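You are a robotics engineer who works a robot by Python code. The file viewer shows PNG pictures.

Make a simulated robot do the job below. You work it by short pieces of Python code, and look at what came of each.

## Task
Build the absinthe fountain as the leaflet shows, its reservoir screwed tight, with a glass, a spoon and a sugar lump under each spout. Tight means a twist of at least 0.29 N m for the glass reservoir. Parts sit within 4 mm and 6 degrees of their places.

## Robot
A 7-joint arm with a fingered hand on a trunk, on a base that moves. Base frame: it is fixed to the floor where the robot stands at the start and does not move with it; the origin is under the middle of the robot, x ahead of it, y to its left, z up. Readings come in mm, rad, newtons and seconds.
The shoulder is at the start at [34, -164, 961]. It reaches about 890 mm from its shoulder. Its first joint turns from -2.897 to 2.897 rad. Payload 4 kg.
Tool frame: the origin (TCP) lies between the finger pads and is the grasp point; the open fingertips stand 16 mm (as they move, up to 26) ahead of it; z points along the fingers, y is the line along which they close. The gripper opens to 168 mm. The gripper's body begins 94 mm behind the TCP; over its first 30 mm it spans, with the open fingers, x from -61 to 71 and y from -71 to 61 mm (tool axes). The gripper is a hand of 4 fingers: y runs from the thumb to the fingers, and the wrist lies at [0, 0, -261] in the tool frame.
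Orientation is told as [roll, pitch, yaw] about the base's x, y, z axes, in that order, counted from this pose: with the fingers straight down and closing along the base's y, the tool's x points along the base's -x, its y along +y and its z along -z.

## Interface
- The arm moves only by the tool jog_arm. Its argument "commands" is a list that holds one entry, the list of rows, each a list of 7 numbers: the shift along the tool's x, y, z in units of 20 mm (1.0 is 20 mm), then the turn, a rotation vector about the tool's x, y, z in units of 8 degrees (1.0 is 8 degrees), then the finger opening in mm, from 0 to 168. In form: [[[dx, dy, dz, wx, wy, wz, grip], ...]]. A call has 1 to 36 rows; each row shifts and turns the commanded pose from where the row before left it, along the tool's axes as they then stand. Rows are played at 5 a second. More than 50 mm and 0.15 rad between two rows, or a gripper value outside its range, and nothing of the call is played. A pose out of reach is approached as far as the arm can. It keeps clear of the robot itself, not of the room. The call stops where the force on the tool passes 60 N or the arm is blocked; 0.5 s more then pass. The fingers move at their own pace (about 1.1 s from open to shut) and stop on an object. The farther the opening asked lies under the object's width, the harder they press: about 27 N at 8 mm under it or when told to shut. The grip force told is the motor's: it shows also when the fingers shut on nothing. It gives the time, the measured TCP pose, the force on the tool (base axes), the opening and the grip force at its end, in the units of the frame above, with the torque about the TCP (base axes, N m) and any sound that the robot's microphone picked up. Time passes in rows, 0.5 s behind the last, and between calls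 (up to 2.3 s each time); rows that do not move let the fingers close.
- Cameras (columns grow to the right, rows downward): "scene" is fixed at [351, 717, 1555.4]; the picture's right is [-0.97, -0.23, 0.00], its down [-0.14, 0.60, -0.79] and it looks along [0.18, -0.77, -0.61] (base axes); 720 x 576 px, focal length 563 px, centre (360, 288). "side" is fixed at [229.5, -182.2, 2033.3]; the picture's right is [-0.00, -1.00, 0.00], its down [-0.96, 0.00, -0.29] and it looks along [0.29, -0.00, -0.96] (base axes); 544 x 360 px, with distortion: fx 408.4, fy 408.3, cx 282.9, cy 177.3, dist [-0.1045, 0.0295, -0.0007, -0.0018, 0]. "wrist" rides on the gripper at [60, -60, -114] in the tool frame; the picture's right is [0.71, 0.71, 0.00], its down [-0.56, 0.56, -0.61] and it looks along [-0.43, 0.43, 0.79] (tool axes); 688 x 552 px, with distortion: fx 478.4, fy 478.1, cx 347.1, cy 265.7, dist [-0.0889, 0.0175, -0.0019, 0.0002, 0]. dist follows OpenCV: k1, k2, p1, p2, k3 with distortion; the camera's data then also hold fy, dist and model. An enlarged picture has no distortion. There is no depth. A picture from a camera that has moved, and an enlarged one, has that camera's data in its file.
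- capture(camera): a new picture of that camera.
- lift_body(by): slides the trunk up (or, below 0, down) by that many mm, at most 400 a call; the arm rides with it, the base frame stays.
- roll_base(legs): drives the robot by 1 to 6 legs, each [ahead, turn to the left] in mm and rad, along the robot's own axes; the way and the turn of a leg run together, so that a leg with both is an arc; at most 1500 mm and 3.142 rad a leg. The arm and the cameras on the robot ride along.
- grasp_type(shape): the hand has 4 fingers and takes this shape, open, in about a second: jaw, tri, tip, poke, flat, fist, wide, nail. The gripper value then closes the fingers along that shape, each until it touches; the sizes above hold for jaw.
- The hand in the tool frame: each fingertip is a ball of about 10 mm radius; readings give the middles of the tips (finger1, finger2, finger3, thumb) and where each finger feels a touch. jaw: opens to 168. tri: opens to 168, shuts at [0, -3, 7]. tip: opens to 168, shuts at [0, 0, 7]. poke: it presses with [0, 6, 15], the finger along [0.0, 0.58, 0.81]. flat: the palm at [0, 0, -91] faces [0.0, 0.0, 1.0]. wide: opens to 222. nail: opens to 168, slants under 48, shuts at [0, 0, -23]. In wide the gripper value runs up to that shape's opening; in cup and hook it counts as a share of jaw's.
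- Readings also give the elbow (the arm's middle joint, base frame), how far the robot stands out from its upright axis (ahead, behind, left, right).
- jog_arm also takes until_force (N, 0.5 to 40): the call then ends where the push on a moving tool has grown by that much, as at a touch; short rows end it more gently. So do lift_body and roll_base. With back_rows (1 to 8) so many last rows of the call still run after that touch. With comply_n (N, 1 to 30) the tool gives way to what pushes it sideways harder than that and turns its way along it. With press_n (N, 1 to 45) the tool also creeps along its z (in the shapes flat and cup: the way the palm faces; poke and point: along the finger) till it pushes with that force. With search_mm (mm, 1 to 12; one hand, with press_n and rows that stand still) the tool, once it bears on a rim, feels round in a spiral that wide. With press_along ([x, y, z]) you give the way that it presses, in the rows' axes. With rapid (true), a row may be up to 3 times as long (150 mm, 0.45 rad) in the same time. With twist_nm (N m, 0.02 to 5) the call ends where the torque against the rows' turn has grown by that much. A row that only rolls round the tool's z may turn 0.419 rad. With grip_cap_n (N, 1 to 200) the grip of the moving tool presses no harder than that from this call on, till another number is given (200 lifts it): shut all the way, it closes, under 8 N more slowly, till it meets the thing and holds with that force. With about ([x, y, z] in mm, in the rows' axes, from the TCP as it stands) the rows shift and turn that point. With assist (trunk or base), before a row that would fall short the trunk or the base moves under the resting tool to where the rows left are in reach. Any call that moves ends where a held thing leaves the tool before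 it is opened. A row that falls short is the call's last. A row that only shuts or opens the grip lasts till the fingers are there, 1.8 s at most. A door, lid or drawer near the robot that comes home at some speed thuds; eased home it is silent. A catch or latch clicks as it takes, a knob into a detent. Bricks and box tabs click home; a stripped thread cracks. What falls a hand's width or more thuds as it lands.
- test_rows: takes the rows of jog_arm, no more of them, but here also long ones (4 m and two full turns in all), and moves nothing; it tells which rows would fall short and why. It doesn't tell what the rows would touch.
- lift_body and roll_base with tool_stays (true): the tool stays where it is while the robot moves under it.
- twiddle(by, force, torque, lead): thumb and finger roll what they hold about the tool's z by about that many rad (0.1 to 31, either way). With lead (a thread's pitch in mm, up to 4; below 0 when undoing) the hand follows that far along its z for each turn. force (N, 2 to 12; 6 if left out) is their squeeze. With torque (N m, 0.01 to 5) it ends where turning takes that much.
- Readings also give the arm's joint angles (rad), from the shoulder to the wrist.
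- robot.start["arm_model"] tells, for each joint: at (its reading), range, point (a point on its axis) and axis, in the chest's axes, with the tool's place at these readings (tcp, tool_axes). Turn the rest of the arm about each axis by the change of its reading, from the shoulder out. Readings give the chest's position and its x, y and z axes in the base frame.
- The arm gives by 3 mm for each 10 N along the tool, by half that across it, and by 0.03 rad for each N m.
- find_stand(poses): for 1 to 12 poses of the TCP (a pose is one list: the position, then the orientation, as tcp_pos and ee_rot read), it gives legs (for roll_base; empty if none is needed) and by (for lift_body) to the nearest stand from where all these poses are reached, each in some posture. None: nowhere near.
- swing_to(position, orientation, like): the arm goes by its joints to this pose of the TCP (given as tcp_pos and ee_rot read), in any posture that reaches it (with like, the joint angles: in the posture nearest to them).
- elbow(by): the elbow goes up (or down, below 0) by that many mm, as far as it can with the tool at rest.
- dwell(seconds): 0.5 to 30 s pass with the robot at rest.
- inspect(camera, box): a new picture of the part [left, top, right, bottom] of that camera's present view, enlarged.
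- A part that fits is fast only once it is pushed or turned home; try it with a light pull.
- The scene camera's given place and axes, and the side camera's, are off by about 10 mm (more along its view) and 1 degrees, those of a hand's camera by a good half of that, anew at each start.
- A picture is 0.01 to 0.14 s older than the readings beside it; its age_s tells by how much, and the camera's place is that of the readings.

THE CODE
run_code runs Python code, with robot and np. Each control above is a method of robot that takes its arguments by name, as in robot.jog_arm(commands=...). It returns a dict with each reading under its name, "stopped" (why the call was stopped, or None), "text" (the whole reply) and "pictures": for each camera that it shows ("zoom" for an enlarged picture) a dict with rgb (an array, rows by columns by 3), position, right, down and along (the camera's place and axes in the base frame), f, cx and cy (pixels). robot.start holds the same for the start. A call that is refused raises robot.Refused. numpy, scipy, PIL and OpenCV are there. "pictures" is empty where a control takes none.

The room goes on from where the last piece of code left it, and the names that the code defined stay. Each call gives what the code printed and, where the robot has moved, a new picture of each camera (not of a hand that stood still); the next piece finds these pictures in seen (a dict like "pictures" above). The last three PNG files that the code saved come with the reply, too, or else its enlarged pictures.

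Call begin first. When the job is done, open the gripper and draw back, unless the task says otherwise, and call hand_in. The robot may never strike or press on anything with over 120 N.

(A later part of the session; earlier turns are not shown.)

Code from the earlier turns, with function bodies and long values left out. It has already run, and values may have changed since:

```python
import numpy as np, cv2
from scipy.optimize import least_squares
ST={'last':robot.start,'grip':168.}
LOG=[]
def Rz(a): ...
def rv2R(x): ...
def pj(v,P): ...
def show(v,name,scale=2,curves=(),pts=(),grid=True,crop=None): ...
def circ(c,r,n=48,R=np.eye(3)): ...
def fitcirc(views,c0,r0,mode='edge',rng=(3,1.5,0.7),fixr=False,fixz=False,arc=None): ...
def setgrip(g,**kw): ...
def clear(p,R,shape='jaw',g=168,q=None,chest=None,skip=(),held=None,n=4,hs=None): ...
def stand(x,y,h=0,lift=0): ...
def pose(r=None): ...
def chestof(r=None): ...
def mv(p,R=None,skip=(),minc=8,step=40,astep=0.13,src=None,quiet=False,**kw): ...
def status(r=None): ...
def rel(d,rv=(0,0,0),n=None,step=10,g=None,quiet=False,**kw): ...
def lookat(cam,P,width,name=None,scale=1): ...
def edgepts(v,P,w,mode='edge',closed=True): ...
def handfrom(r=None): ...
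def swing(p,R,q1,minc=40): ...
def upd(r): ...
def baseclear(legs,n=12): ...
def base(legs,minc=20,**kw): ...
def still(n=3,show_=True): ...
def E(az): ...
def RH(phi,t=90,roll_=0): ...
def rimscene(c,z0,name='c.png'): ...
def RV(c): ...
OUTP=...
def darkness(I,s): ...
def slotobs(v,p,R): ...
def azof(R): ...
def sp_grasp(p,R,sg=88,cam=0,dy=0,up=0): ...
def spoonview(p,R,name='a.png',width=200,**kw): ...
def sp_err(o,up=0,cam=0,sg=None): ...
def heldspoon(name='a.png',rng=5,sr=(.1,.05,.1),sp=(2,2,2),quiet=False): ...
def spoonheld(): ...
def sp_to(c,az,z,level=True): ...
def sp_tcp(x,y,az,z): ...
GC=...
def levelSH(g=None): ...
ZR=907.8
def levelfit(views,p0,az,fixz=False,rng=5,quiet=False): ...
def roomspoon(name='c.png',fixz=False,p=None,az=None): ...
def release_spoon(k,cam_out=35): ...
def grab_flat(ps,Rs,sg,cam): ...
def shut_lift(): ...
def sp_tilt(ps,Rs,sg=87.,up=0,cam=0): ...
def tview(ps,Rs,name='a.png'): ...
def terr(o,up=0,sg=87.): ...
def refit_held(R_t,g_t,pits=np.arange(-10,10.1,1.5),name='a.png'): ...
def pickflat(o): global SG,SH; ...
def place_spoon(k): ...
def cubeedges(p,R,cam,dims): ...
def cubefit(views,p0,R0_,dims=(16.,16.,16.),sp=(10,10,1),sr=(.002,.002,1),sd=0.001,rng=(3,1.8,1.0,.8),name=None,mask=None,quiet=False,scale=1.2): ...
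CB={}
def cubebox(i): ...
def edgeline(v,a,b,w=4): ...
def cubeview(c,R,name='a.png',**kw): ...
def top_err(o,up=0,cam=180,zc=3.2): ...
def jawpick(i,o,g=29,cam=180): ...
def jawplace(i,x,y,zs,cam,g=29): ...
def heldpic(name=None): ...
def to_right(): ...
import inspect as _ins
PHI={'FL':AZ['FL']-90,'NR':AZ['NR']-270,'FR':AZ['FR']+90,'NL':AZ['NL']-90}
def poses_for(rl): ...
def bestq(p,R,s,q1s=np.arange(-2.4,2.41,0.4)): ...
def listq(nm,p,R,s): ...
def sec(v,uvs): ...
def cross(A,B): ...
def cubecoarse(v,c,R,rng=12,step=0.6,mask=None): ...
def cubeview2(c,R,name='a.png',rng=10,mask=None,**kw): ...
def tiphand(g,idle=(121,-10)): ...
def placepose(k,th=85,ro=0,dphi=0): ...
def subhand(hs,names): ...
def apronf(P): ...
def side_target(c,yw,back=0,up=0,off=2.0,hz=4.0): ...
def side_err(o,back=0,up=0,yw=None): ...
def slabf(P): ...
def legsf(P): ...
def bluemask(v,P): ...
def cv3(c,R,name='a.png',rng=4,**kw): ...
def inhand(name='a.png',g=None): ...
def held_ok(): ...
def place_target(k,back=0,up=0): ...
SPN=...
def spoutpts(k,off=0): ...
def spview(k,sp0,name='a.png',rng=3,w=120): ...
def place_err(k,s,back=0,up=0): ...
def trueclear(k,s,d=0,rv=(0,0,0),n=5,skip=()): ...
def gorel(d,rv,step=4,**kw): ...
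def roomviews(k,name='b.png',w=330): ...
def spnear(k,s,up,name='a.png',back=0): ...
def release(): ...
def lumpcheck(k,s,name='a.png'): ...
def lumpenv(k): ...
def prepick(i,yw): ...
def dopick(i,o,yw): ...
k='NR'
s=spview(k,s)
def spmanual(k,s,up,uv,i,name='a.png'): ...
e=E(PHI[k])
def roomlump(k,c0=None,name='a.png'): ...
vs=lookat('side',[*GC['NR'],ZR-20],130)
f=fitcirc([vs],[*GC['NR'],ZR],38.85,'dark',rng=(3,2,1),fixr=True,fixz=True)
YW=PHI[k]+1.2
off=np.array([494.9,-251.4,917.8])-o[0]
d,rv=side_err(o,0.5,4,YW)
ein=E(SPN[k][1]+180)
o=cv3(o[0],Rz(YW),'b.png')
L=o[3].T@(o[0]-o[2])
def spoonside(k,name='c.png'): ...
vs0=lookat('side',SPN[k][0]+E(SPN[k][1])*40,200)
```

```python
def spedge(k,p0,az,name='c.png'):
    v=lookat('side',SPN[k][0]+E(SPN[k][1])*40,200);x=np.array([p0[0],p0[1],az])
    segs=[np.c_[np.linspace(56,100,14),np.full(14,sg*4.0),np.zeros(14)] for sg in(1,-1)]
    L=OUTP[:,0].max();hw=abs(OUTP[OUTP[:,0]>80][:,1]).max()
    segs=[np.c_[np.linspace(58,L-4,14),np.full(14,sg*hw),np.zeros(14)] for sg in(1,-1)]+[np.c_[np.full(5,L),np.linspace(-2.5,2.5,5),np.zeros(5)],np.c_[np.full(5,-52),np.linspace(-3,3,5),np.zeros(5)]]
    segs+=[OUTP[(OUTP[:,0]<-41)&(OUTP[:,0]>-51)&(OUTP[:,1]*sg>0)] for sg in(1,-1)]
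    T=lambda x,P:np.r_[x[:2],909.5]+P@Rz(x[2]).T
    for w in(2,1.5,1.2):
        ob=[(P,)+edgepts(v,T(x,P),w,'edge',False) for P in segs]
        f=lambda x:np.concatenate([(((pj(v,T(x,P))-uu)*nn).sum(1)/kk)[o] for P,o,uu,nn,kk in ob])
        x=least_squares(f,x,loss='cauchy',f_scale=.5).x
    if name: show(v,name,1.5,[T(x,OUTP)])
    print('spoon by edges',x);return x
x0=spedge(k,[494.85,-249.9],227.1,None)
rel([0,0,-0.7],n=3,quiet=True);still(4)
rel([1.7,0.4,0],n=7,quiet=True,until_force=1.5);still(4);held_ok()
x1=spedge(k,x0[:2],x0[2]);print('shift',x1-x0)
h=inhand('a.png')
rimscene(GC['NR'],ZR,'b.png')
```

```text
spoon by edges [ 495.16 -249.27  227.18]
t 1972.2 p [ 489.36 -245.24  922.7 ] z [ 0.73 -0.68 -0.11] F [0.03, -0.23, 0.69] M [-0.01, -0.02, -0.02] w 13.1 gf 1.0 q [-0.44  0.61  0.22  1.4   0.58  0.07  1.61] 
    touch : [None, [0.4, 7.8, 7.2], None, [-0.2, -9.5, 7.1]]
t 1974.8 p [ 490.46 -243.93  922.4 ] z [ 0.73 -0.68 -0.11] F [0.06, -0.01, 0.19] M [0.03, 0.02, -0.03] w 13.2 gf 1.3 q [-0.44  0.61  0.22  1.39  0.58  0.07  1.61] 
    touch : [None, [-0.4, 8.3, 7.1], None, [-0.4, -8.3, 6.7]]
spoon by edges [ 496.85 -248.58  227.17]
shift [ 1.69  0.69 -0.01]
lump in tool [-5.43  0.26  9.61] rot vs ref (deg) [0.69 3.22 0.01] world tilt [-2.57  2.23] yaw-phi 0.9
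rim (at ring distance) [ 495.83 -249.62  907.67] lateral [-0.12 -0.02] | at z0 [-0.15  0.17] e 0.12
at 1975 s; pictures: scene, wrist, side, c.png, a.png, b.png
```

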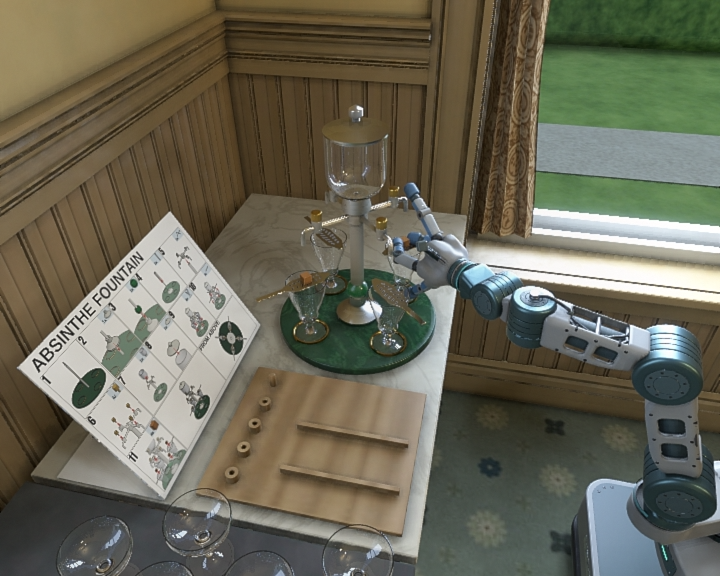

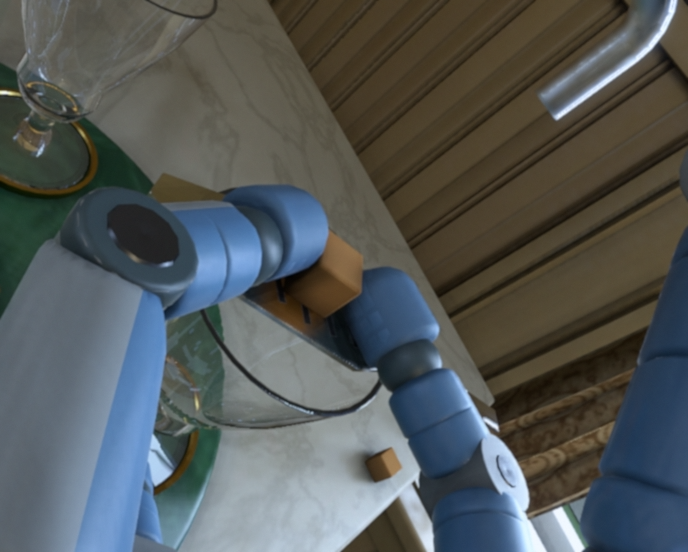

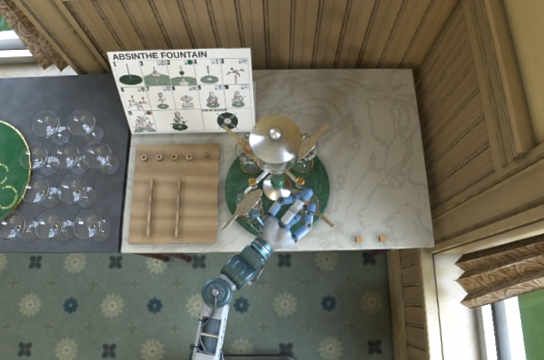

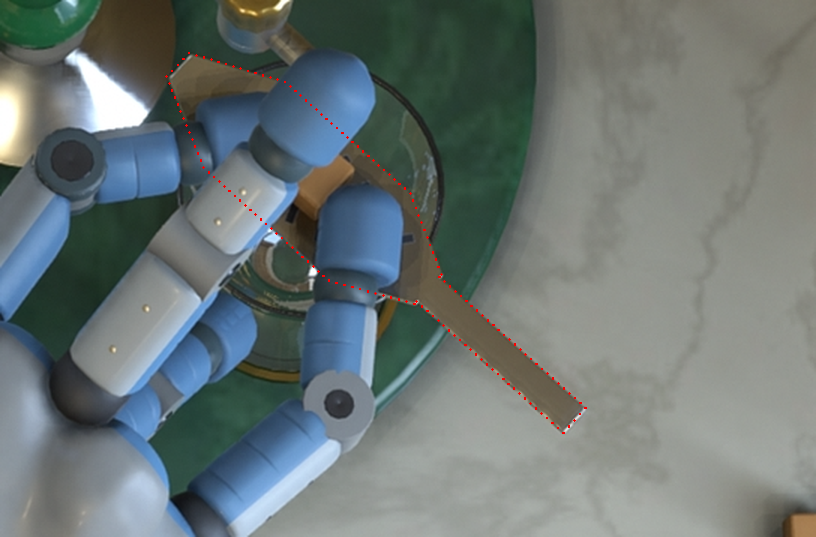

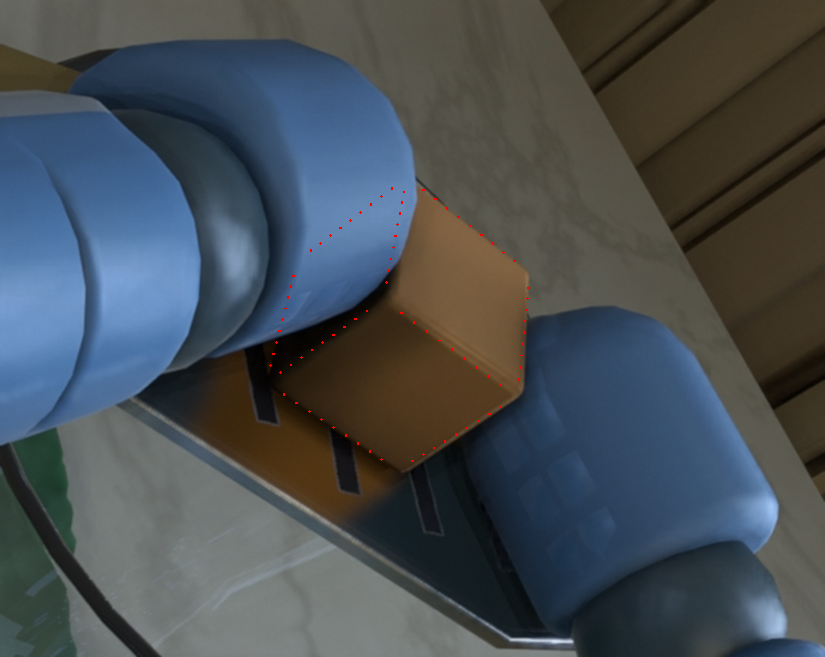

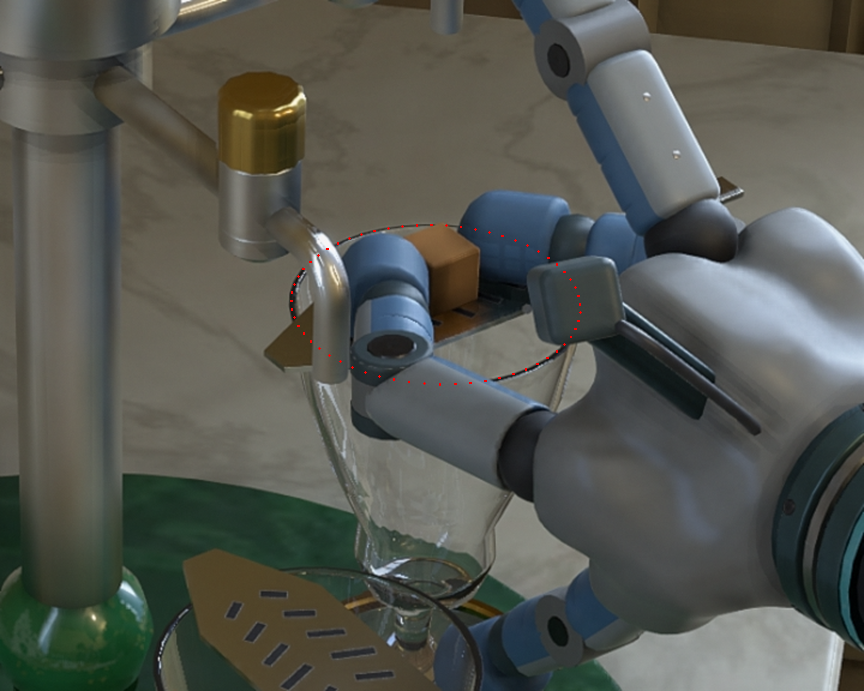

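```python
rel([0,0,2.0],n=3,quiet=True);rel([-0.25,1.0,0],n=2,quiet=True);still(2,False)
r=rel([0,0,-1.7],step=0.25,until_force=1.0,quiet=True);still(4);held_ok()
release()
r=gorel(-e*30+[0,0,2],np.zeros(3),3,until_force=1.5);assert not r['stopped']
r=gorel(-e*70+[0,0,10],np.zeros(3),7,until_force=2);status()
lumpcheck(k,s)
print(roomspoon('b.png',p=SPN[k][0],az=SPN[k][1]))
roomlump(k,name='c.png')
```

```text
t 1979.4 p [ 490.06 -243.13  923.8 ] z [ 0.73 -0.68 -0.11] F [-0.12, -0.07, -0.17] M [0.02, 0.03, 0.01] w 13.2 gf 1.0 q [-0.44  0.61  0.22  1.39  0.58  0.07  1.61] 
    touch : [None, [0.3, 8.4, 7.6], None, [-0.3, -8.0, 6.3]]
t 1982.1 p [ 490.06 -243.13  923.8 ] z [ 0.73 -0.68 -0.11] F [-0.19, -0.1, -0.13] M [0.02, -0.01, -0.02] w 21.5 gf 0.2 q [-0.44  0.61  0.22  1.39  0.58  0.07  1.61] 
[[124.3, -0.2, -12.4], [0.2, 21.0, 7.4], [-124.1, -0.2, -12.3], [-0.2, -21.6, 7.2]]
t 1984.2 p [ 490.56 -242.93  924.9 ] z [ 0.73 -0.67 -0.11] F [0.69, -0.17, 0.29] M [0.01, -0.01, 0.02] w 26.0 gf 0.1 q [-0.44  0.6   0.22  1.38  0.58  0.08  1.61] 
t 1991.2 p [ 419.29 -175.    938.4 ] z [ 0.73 -0.67 -0.11] F [-0.15, 0.2, 0.46] M [-0.01, -0.01, 0.02] w 26.0 gf 0.1 q [-0.62  0.65 -0.02  1.63  0.71  0.08  1.61] 
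NR slots 6 res 0.04 lump in spoon frame [ 0.34 -0.29  8.3 ] yaw diff 1.9 spoon az -132.9 [ 495.8  -249.28  908.4 ]
    scene at z0 [ 496.6  -249.39 -132.94] n 8 ncc 0.41
    side at z0 [ 496.52 -249.25 -132.78] n 11 ncc 0.73
level fit [ 496.41 -249.25  909.55  227.27]
[ 496.41 -249.25  909.55  227.27]
NR [ 495.84 -249.38  917.8 ] off [-0.75  0.13] yaw 1.3
NR [ 495.57 -249.01  917.8 ] off [-1.03  0.5 ] yaw -0.2
at 1991 s; pictures: scene, wrist, side, a.png, b.png, c.png
```

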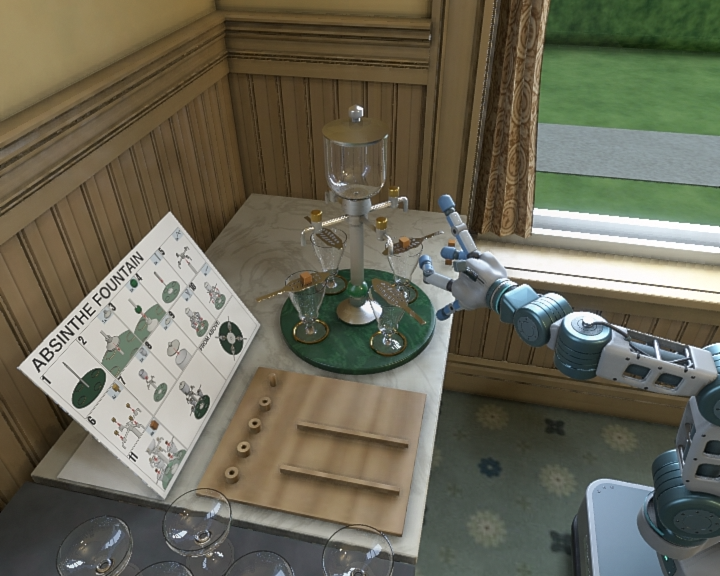

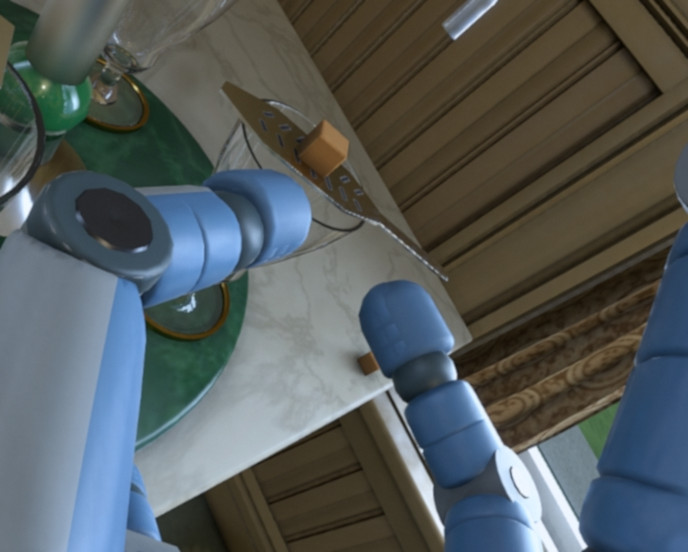

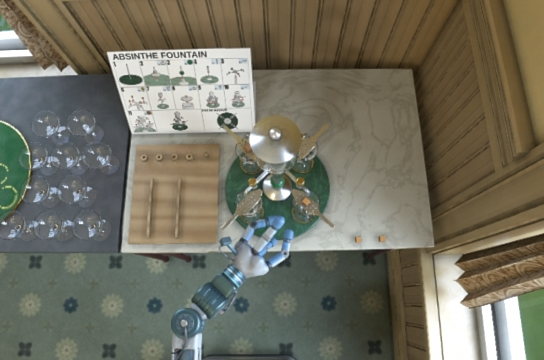

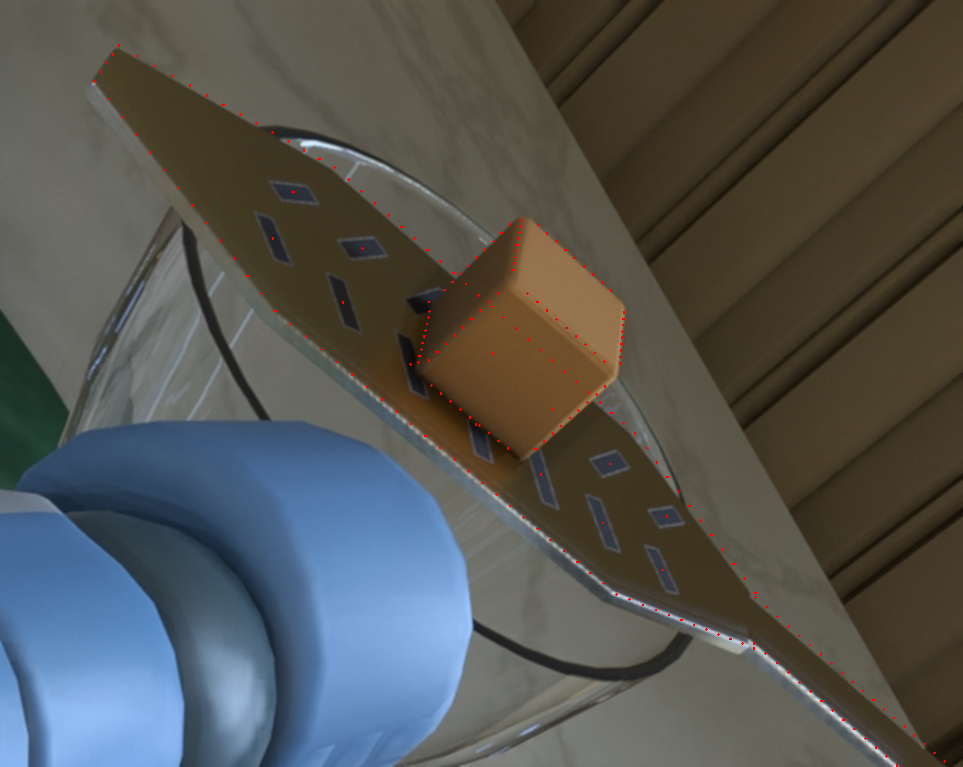

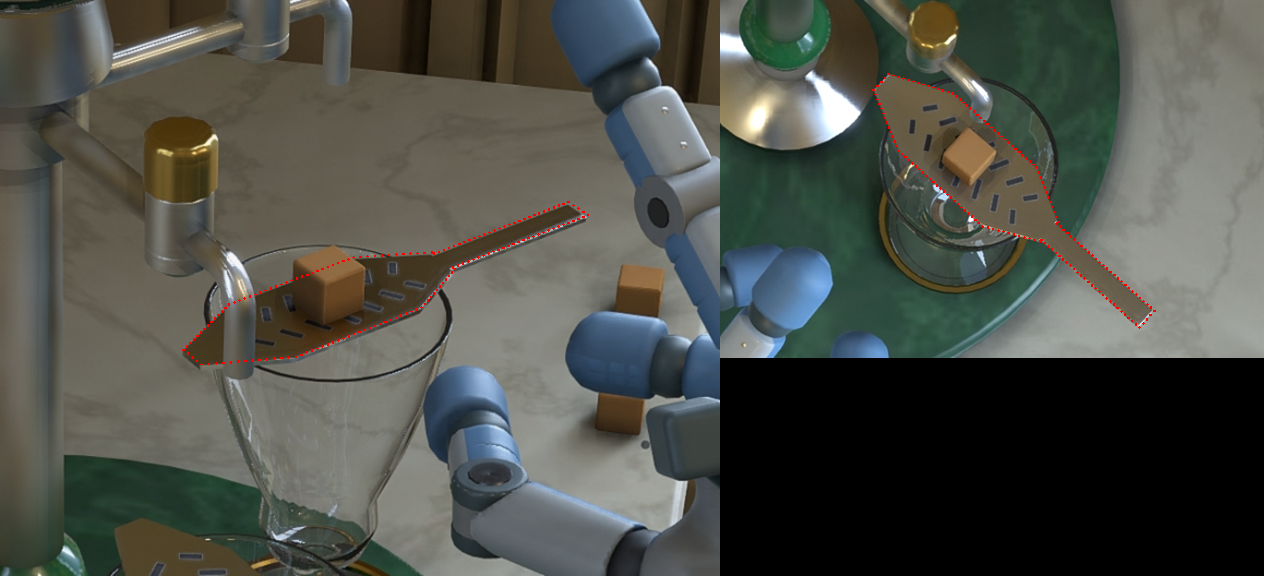

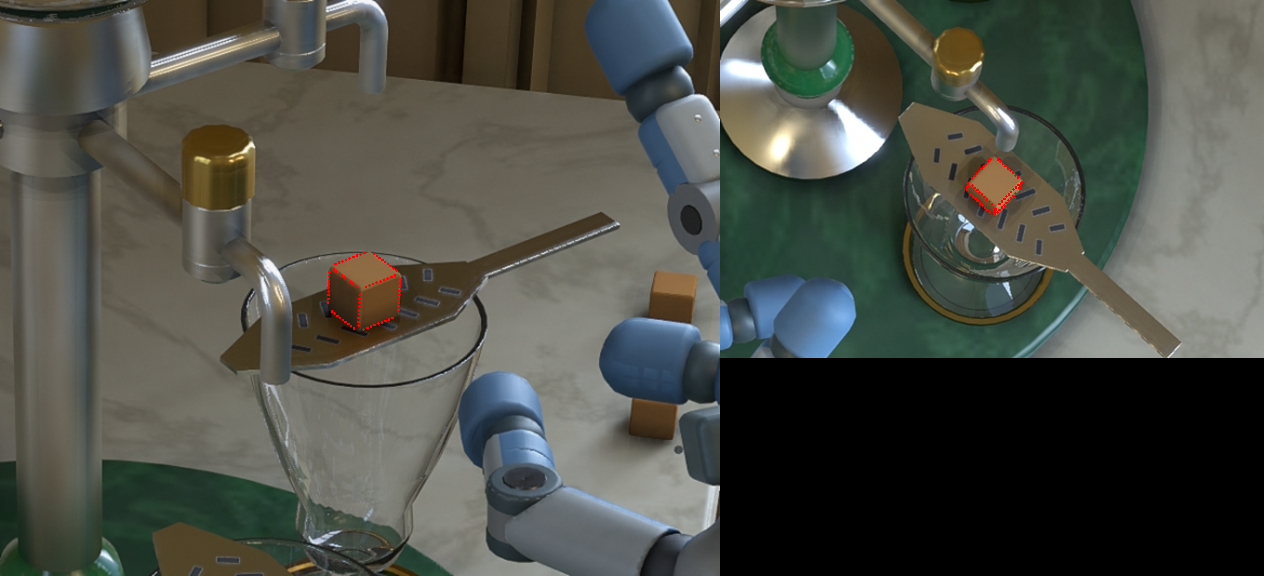

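```python
SPN['NR']=(np.array([496.45,-249.27,909.5]),227.2)
mv([384,-140,950],step=15,minc=15,quiet=True)
mv([320,-90,970],RH(-25,83,-45),step=25,astep=0.1,minc=20,quiet=True)
mv([300,-60,970],RH(0,83,-45),step=25,astep=0.1,minc=20)
TH,RO=83.5,-43
cz=chestof()[0][2]-1041
for st in ((-250,-270),(-190,-270),(-120,-270),(-60,-270)):
    s_=stand(st[0],st[1],0,cz);print(st)
    for i in (0,1):
        for b,u in ((0,0),(50,10)): listq('c%d b%d'%(i,b),*side_target(CB[i][0],1.6,b,u),s_)
    for kk in ('FR','NL'):
        for b in (0,150): listq(kk+' b%d'%b,*place_target(kk,b,5),s_)
```

```text
t 1995.2 p [299.78 -60.22 970.1 ] z [ 0.99 -0.   -0.12] F [-0.8, 0.4, -0.2] M [0.01, 0.03, -0.03] w 26.1 gf 0.1 q [ 0.14  0.21 -0.86  2.1  -0.38  0.44  1.69] 
   clr [(101.7, 'spNL', 'tht', 0.17), (110.4, 'table', 'f3t', 0.17)]
(-250, -270)
c0 b0 -1.2:0.14(q2) -0.9:0.35(q5) -0.6:0.29(q5) -0.3:0.28(q5) -0.0:0.17(q4) 0.3:0.07(q4) 0.6:0.06(q4) 0.9:0.15(q4) 1.2:0.30(q4) 1.5:0.50(q4) 1.8:0.55(q2) 2.1:0.31(q2) 2.4:0.08(q2)
c0 b50 -1.2:0.02(q2) -0.9:0.22(q5) -0.6:0.15(q5) -0.3:0.12(q5) -0.0:0.08(q4) 0.9:0.00(q4) 1.2:0.14(q4) 1.5:0.31(q4) 1.8:0.51(q4) 2.1:0.32(q2) 2.4:0.11(q2)
c1 b0 -1.2:0.06(q2) -0.9:0.29(q5) -0.6:0.24(q5) -0.3:0.22(q5) -0.0:0.24(q5) 0.3:0.28(q4) 0.6:0.21(q4) 0.9:0.25(q4) 1.2:0.37(q4) 1.5:0.55(q4) 1.8:0.78(q4) 2.1:0.52(q2) 2.4:0.27(q2)
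c1 b50 -0.9:0.17(q2) -0.6:0.12(q5) -0.3:0.08(q5) -0.0:0.09(q5) 0.3:0.15(q5) 0.6:0.10(q4) 0.9:0.11(q4) 1.2:0.21(q4) 1.5:0.37(q4) 1.8:0.57(q4) 2.1:0.57(q2) 2.4:0.32(q2)
FR b0 
FR b150 
NL b0 -0.6:0.18(q5) -0.3:0.29(q5) -0.0:0.44(q5) 0.3:0.61(q5) 0.6:0.76(q5) 0.9:0.84(q5)
NL b150 0.3:0.08(q5) 0.6:0.31(q5) 0.9:0.49(q5) 1.2:0.60(q5) 1.5:0.64(q5) 1.8:0.59(q2)
(-190, -270)
c0 b0 -0.9:0.19(q5) -0.6:0.12(q5) -0.3:0.08(q5) -0.0:0.02(q4) 1.2:0.08(q4) 1.5:0.26(q4) 1.8:0.45(q4) 2.1:0.32(q2) 2.4:0.11(q2)
c0 b50 -0.9:0.03(q2) 1.5:0.10(q4) 1.8:0.27(q4) 2.1:0.34(q2) 2.4:0.14(q2)
c1 b0 -0.9:0.14(q2) -0.6:0.09(q5) -0.3:0.06(q5) -0.0:0.06(q5) 0.3:0.11(q5) 0.6:0.04(q4) 0.9:0.05(q4) 1.2:0.15(q4) 1.5:0.31(q4) 1.8:0.51(q4) 2.1:0.57(q2) 2.4:0.32(q2)
c1 b50 -0.9:0.01(q2) 1.2:0.01(q4) 1.5:0.15(q4) 1.8:0.33(q4) 2.1:0.54(q4) 2.4:0.39(q2)
FR b0 
FR b150 
NL b0 -0.9:0.05(q5) -0.6:0.10(q5) -0.3:0.21(q5) -0.0:0.39(q5) 0.3:0.60(q5) 0.6:0.78(q5) 0.9:0.89(q5) 1.2:0.89(q2) 1.5:0.59(q4)
NL b150 0.6:0.18(q5) 0.9:0.44(q5) 1.2:0.59(q5) 1.5:0.64(q5) 1.8:0.59(q2) 2.1:0.34(q2)
(-120, -270)
c0 b0 1.5:0.01(q4) 1.8:0.18(q4) 2.1:0.34(q2) 2.4:0.15(q2)
c0 b50 1.8:0.03(q4) 2.1:0.19(q4) 2.4:0.21(q2)
c1 b0 1.5:0.06(q4) 1.8:0.24(q4) 2.1:0.44(q4) 2.4:0.42(q2)
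c1 b50 1.8:0.09(q4) 2.1:0.27(q4) 2.4:0.46(q1)
FR b0 0.3:0.14(q5) 0.6:0.28(q5) 0.9:0.34(q4)
FR b150 0.9:0.02(q5) 1.2:0.13(q5)
NL b0 -0.3:0.05(q5) -0.0:0.27(q5) 0.3:0.57(q5) 0.6:0.67(q4) 0.9:0.82(q4) 1.2:0.82(q2) 1.5:0.54(q2) 1.8:0.29(q2)
NL b150 0.9:0.30(q5) 1.2:0.55(q5) 1.5:0.63(q5) 1.8:0.60(q2) 2.1:0.35(q2) 2.4:0.13(q2)
(-60, -270)
c0 b0 2.1:0.13(q4) 2.4:0.22(q2)
c0 b50 2.4:0.13(q4)
c1 b0 1.8:0.03(q4) 2.1:0.21(q4) 2.4:0.41(q4)
c1 b50 2.1:0.07(q4) 2.4:0.26(q4)
FR b0 0.3:0.08(q5) 0.6:0.24(q5) 0.9:0.37(q5) 1.2:0.45(q5)
FR b150 1.2:0.06(q5) 1.5:0.15(q5)
NL b0 -0.0:0.05(q5) 0.3:0.44(q4) 0.6:0.49(q4) 0.9:0.62(q4) 1.2:0.72(q2) 1.5:0.46(q2) 1.8:0.24(q2) 2.1:0.03(q2)
NL b150 1.2:0.43(q4) 1.5:0.54(q4) 1.8:0.61(q2) 2.1:0.38(q2) 2.4:0.17(q2)
at 1995 s; pictures: scene, wrist, side
```

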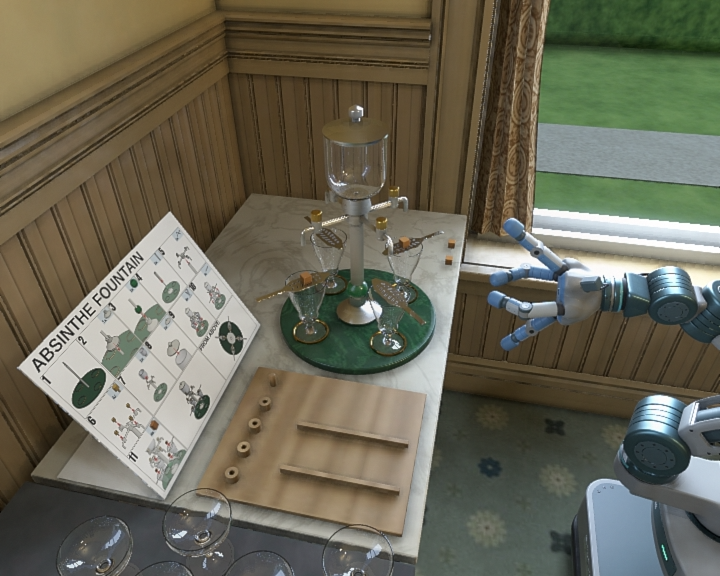

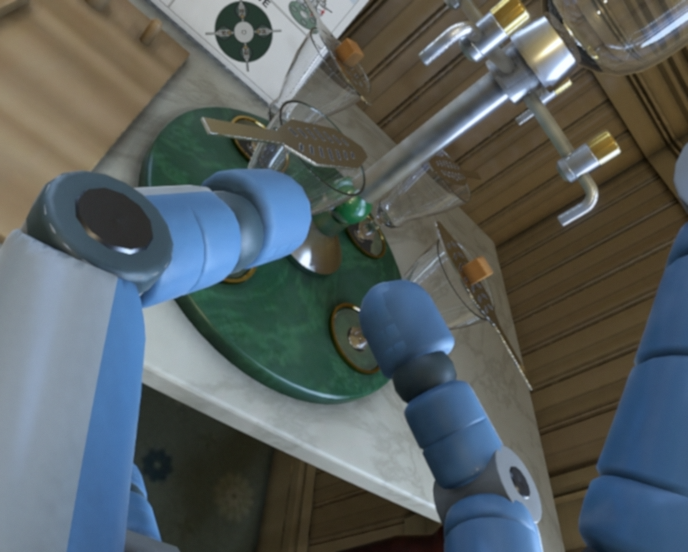

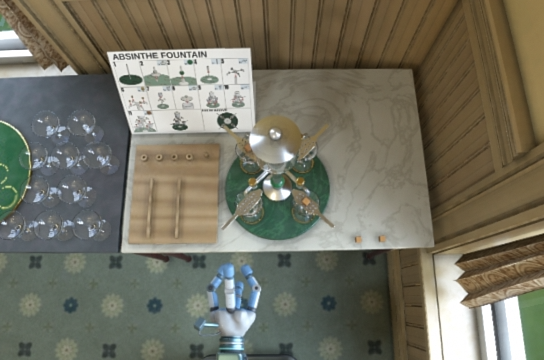

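```python
print(type(LOG),len(LOG));print(str(LOG)[:600]);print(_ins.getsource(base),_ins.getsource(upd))
for st in ((-95,-300),(-120,-300),(-60,-300)):
    s_=stand(st[0],st[1],0,cz);print(st)
    for b in (0,80,130): listq('FR b%d'%b,*place_target('FR',b,5),s_)
```

```text
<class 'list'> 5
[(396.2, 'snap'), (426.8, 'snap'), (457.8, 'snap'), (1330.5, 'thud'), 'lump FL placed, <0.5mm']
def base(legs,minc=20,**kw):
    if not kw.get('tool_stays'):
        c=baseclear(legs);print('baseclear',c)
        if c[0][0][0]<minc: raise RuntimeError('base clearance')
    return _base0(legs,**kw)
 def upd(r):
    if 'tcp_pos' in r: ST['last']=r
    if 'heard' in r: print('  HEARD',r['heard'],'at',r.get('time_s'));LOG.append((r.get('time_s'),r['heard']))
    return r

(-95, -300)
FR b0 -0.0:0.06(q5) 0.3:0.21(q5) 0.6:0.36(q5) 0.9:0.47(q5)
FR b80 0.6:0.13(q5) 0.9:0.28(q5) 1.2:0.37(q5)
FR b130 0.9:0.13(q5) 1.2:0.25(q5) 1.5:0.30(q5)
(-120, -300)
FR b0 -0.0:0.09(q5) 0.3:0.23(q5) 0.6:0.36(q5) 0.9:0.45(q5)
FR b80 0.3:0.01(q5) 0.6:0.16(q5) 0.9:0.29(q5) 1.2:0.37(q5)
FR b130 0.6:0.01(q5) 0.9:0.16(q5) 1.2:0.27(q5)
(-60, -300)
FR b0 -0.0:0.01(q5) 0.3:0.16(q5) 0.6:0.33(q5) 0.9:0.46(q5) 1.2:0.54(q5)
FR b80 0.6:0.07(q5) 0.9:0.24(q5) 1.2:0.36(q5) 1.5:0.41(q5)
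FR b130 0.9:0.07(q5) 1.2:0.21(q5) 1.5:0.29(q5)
at 1995 s; pictures: none, as the robot has not moved
```

```python
legs=[[-20,0],[0,0.5],[-272,0],[0,-0.5],[255,0]]
print(baseclear(legs))
r=base(legs);print(r['stopped'],chestof()[0]);assert not r['stopped']
ch,C=chestof();h=np.arctan2(C[1,0],C[0,0]);L=(ch[1]+298)/np.sin(0.5)
legs=[[-20,0],[0,0.5-h],[-float(L),0],[0,-0.5],[float(L*np.cos(.5)+20+(-275-ch[0])),0]];print(legs)
r=base(legs);print(r['stopped'],chestof());status()
```

```text
([(116.6, 'spNL', 'tht'), (127.1, 'table', 'f3t'), (146.9, 'plate', 'f3t')], array([-268.9 , -168.81,  679.11]), np.float64(0.28613964633029587))
baseclear ([(116.6, 'spNL', 'tht'), (127.1, 'table', 'f3t'), (146.9, 'plate', 'f3t')], array([-268.9 , -168.81,  679.11]), np.float64(0.28613964633029587))
base [-267.7, -168.6, 0.01] None [587.0, 260.0, 267.0, 267.0]
None [-265.82 -166.49  679.  ]
[[-20, 0], [0, np.float64(0.490906066838371)], [-274.31596445532904, 0], [0, -0.5], [251.5527373947927, 0]]
baseclear ([(128.7, 'spNR', 'tht'), (129.3, 'table', 'f3t'), (145.1, 'spNL', 'f2t')], array([-275.  , -298.18,  679.01]), np.float64(-1.966944556147423e-09))
base [-273.3, -295.3, 0.015] None [587.0, 264.0, 267.0, 267.0]
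None (array([-273.89, -296.69,  678.2 ]), array([[ 1.  , -0.01,  0.  ],
       [ 0.01,  1.  ,  0.  ],
       [-0.  ,  0.  ,  1.  ]]))
t 2008.5 p [ 291.03 -316.03  969.1 ] z [ 0.99  0.01 -0.12] F [0.8, 0.9, 0.7] M [0.02, -0.01, -0.02] w 26.1 gf 0.0 q [ 0.14  0.21 -0.87  2.1  -0.38  0.44  1.69]
at 2008 s; pictures: scene, wrist, side
```

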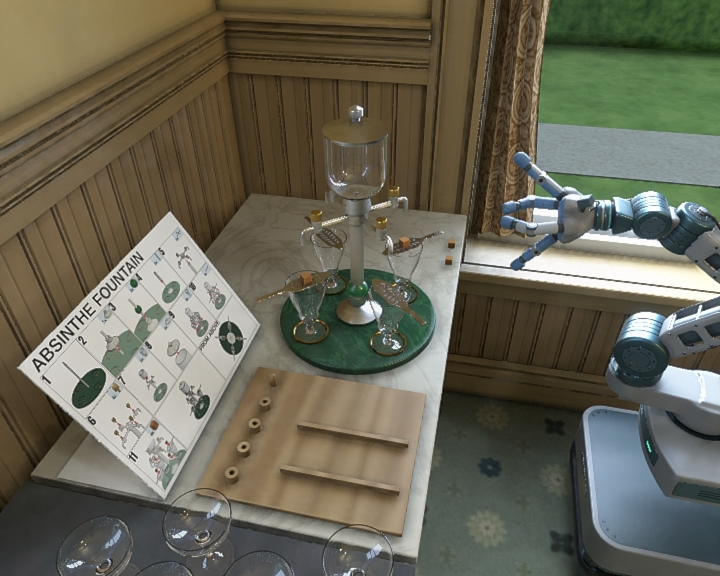

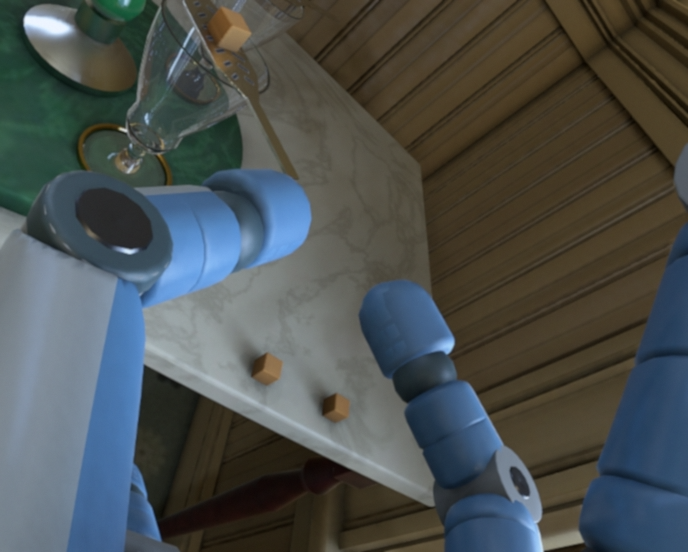

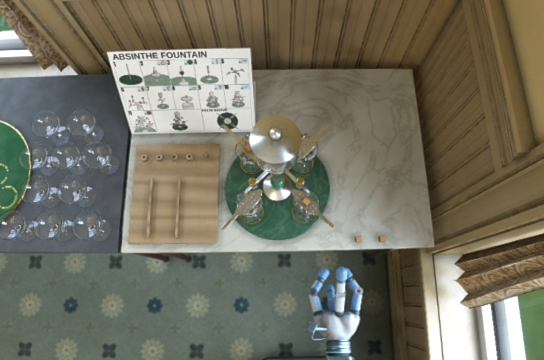

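```python
TH,RO=83.5,-43
setgrip(28)
mv([320,-490,940],RH(1.5,TH,RO),step=25,minc=30)
listq('now',*pose(),chestof())
for i in (0,1):
    p,R=side_target(CB[i][0],1.6,45,2);listq('pre%d'%i,p,R,chestof())
    p,R=side_target(CB[i][0],1.6,0.7,.8);print(clear(p,R,hs=tiphand(28,(124,-13)),skip=('cube%d'%i,),n=6),clear(p+[0,0,8],R,hs=tiphand(14,(119,-9)),skip=('cube%d'%i,),n=6))
```

```text
t 2011.5 p [ 320.4 -490.5  941. ] z [ 0.99  0.03 -0.12] F [-0.4, -1.0, 0.0] M [-0.03, 0.0, -0.03] w 26.1 gf 0.1 q [ 0.82 -0.06 -0.49  2.03 -0.78  0.14  1.62] 
   clr [(97.5, 'table', 'f3t', 1.0), (107.0, 'cube1', 'f3t', 1.0)]
now -0.9:0.13(q5) -0.6:0.08(q5) -0.3:0.04(q5) -0.0:0.04(q5) 0.3:0.13(q5) 0.6:0.39(q5) 0.9:0.55(q4) 1.2:0.62(q4) 1.5:0.76(q4) 1.8:0.73(q2) 2.1:0.47(q2) 2.4:0.24(q2)
pre0 -1.2:0.12(q2) -0.9:0.32(q5) -0.6:0.26(q5) -0.3:0.22(q4) -0.0:0.05(q4) 0.9:0.07(q4) 1.2:0.23(q4) 1.5:0.42(q4) 1.8:0.46(q2) 2.1:0.24(q2) 2.4:0.03(q2)
[(3.1, 'table', 'f2t'), (22.8, 'cube1', 'f2d'), (27.0, 'apron', 'f3t'), (89.8, 'spNR', 'f1t'), (108.2, 'plate', 'tht'), (119.7, 'legs', 'f2p')] [(11.3, 'table', 'f2t'), (22.2, 'apron', 'f3t'), (28.2, 'cube1', 'f2d'), (88.5, 'spNR', 'f1t'), (113.6, 'plate', 'tht'), (126.8, 'legs', 'f2p')]
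pre1 -1.2:0.04(q2) -0.9:0.26(q2) -0.6:0.21(q5) -0.3:0.18(q5) -0.0:0.20(q5) 0.3:0.16(q4) 0.6:0.10(q4) 0.9:0.14(q4) 1.2:0.26(q4) 1.5:0.44(q4) 1.8:0.66(q4) 2.1:0.47(q2) 2.4:0.23(q2)
[(2.5, 'table', 'f2t'), (21.2, 'cube0', 'thd'), (25.0, 'apron', 'f3t'), (62.5, 'legs', 'f2d'), (120.5, 'rightwall', 'f2p'), (159.5, 'spNR', 'cam')] [(10.7, 'table', 'f2t'), (20.1, 'apron', 'f3t'), (26.7, 'cube0', 'thd'), (71.3, 'legs', 'f2d'), (126.0, 'rightwall', 'f2p'), (157.6, 'spNR', 'cam')]
at 2012 s; pictures: scene, wrist, side
```

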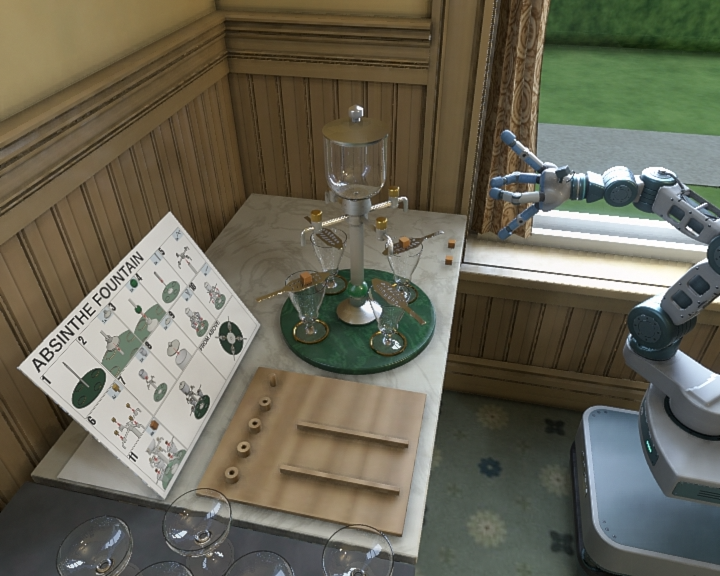

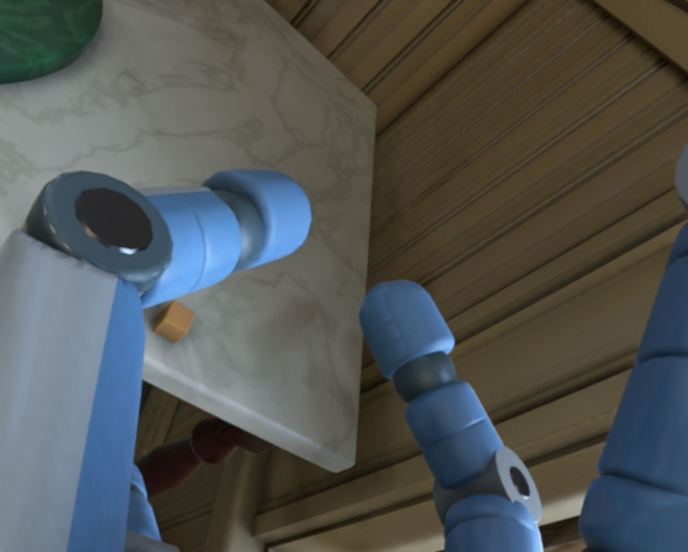

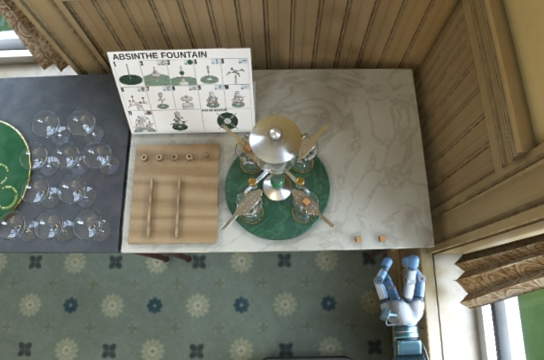

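```python
p,R=pose()
swing(p,R,1.5,minc=50)
mv([345,-496,820],step=20,minc=15,quiet=True)
YW=1.9
o=prepick(1,YW)
```

```text
swing [ 1.5  -1.3  -0.22  1.81 -0.22  0.09  1.6 ] [(95.6, 'table', 'f3t', 0.38), (104.0, 'cube1', 'f3t', 0.41), (106.3, 'rightwall', 'f2p', 0.48)]
t 2014.0 p [ 319.9 -490.4  941.4] z [ 0.99  0.02 -0.12] F [0.4, 0.5, -0.1] M [0.01, -0.01, 0.01] w 26.1 gf 0.0 q [ 1.42 -1.2  -0.26  1.85 -0.23  0.1   1.6 ] 
t 2016.7 p [ 359.81 -497.46  776.1 ] z [ 0.99  0.03 -0.11] F [0.9, 0.5, -1.0] M [0.0, 0.0, -0.01] w 26.1 gf 0.1 q [ 1.41 -1.16  0.01  2.19 -0.31 -0.49  1.43] 
   clr [(14.7, 'table', 'f2t', 1.0), (31.4, 'cube1', 'tht', 1.0)]
cube [ 411.37 -495.28  767.67] yaw 2.5 tilt [-0.12 -0.16] dims [16.6 16.6 16.6] e 0.05 n 60
[26.1   1.88 -0.89] [-0.57  2.03  1.58]
cube [ 412.05 -495.49  768.18] yaw 2.4 tilt [-0.07 -0.14] dims [16.6 16.6 16.6] e 0.06 n 55
(array([ 0.5 ,  0.25, -0.59]), array([ 0.,  0., -0.]))
at 2019 s; pictures: scene, wrist, side, a.png
```

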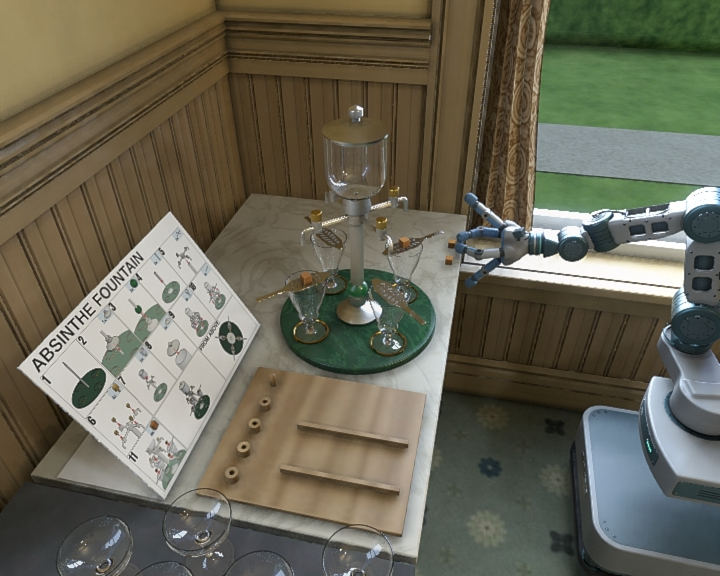

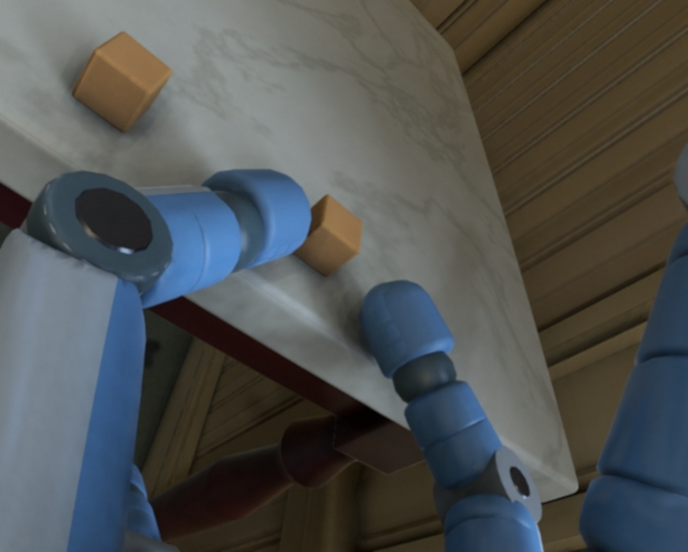

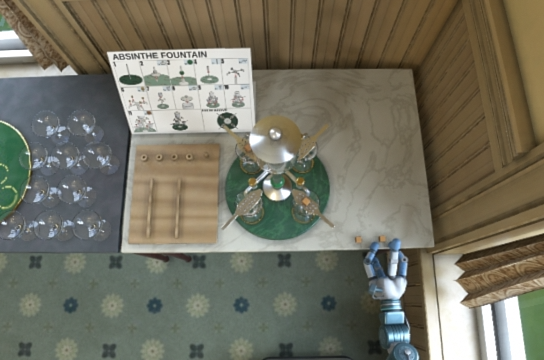

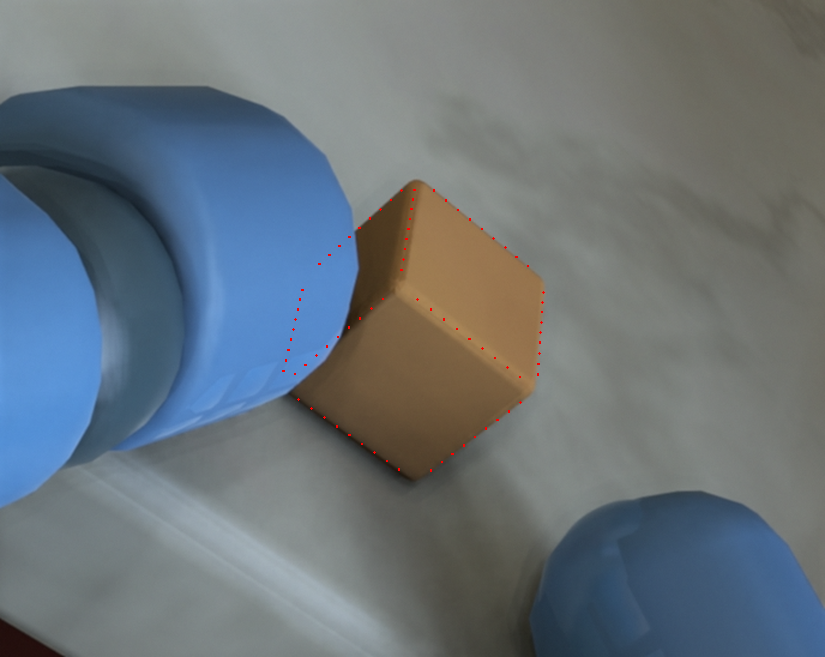

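```python
dopick(1,o,YW)
```

```text
[17.79  0.82 -1.79] [ 0.1   0.84 -1.57]
t 2022.0 p [ 403.11 -496.12  773.9 ] z [ 0.99  0.04 -0.11] F [0.14, 0.09, 0.46] M [0.02, 0.0, 0.02] w 26.1 gf 0.1 q [ 1.38 -1.18  0.14  2.03 -0.25 -0.47  1.46] 
cube [ 412.25 -494.41  767.68] yaw 2.6 tilt [-0.1  -0.22] dims [16.6 16.6 16.6] e 0.08 n 73
in tool [-3.84  0.37 10.32]
t 2024.7 p [ 403.11 -496.12  773.9 ] z [ 0.99  0.04 -0.11] F [0.15, 0.18, 0.05] M [-0.03, 0.0, -0.03] w 14.0 gf 1.1 q [ 1.38 -1.18  0.14  2.03 -0.25 -0.47  1.46] 
    touch : [None, [0.6, 9.4, 6.4], None, [-0.2, -8.8, 7.6]]
[[118.3, -0.1, -9.3], [0.0, 16.8, 6.9], [-122.1, -0.7, -10.7], [-0.2, -15.7, 6.3]]
lump in tool [-4.4   1.59 10.6 ] rot vs ref (deg) [1.27 3.23 1.25] world tilt [-3.31 -1.73] yaw-phi 1.7
lump in tool [-4.14  1.19 10.01] rot vs ref (deg) [1.85 2.94 1.38] world tilt [-2.99 -1.92] yaw-phi 2.3
at 2027 s; pictures: scene, wrist, side, b.png, a.png
```

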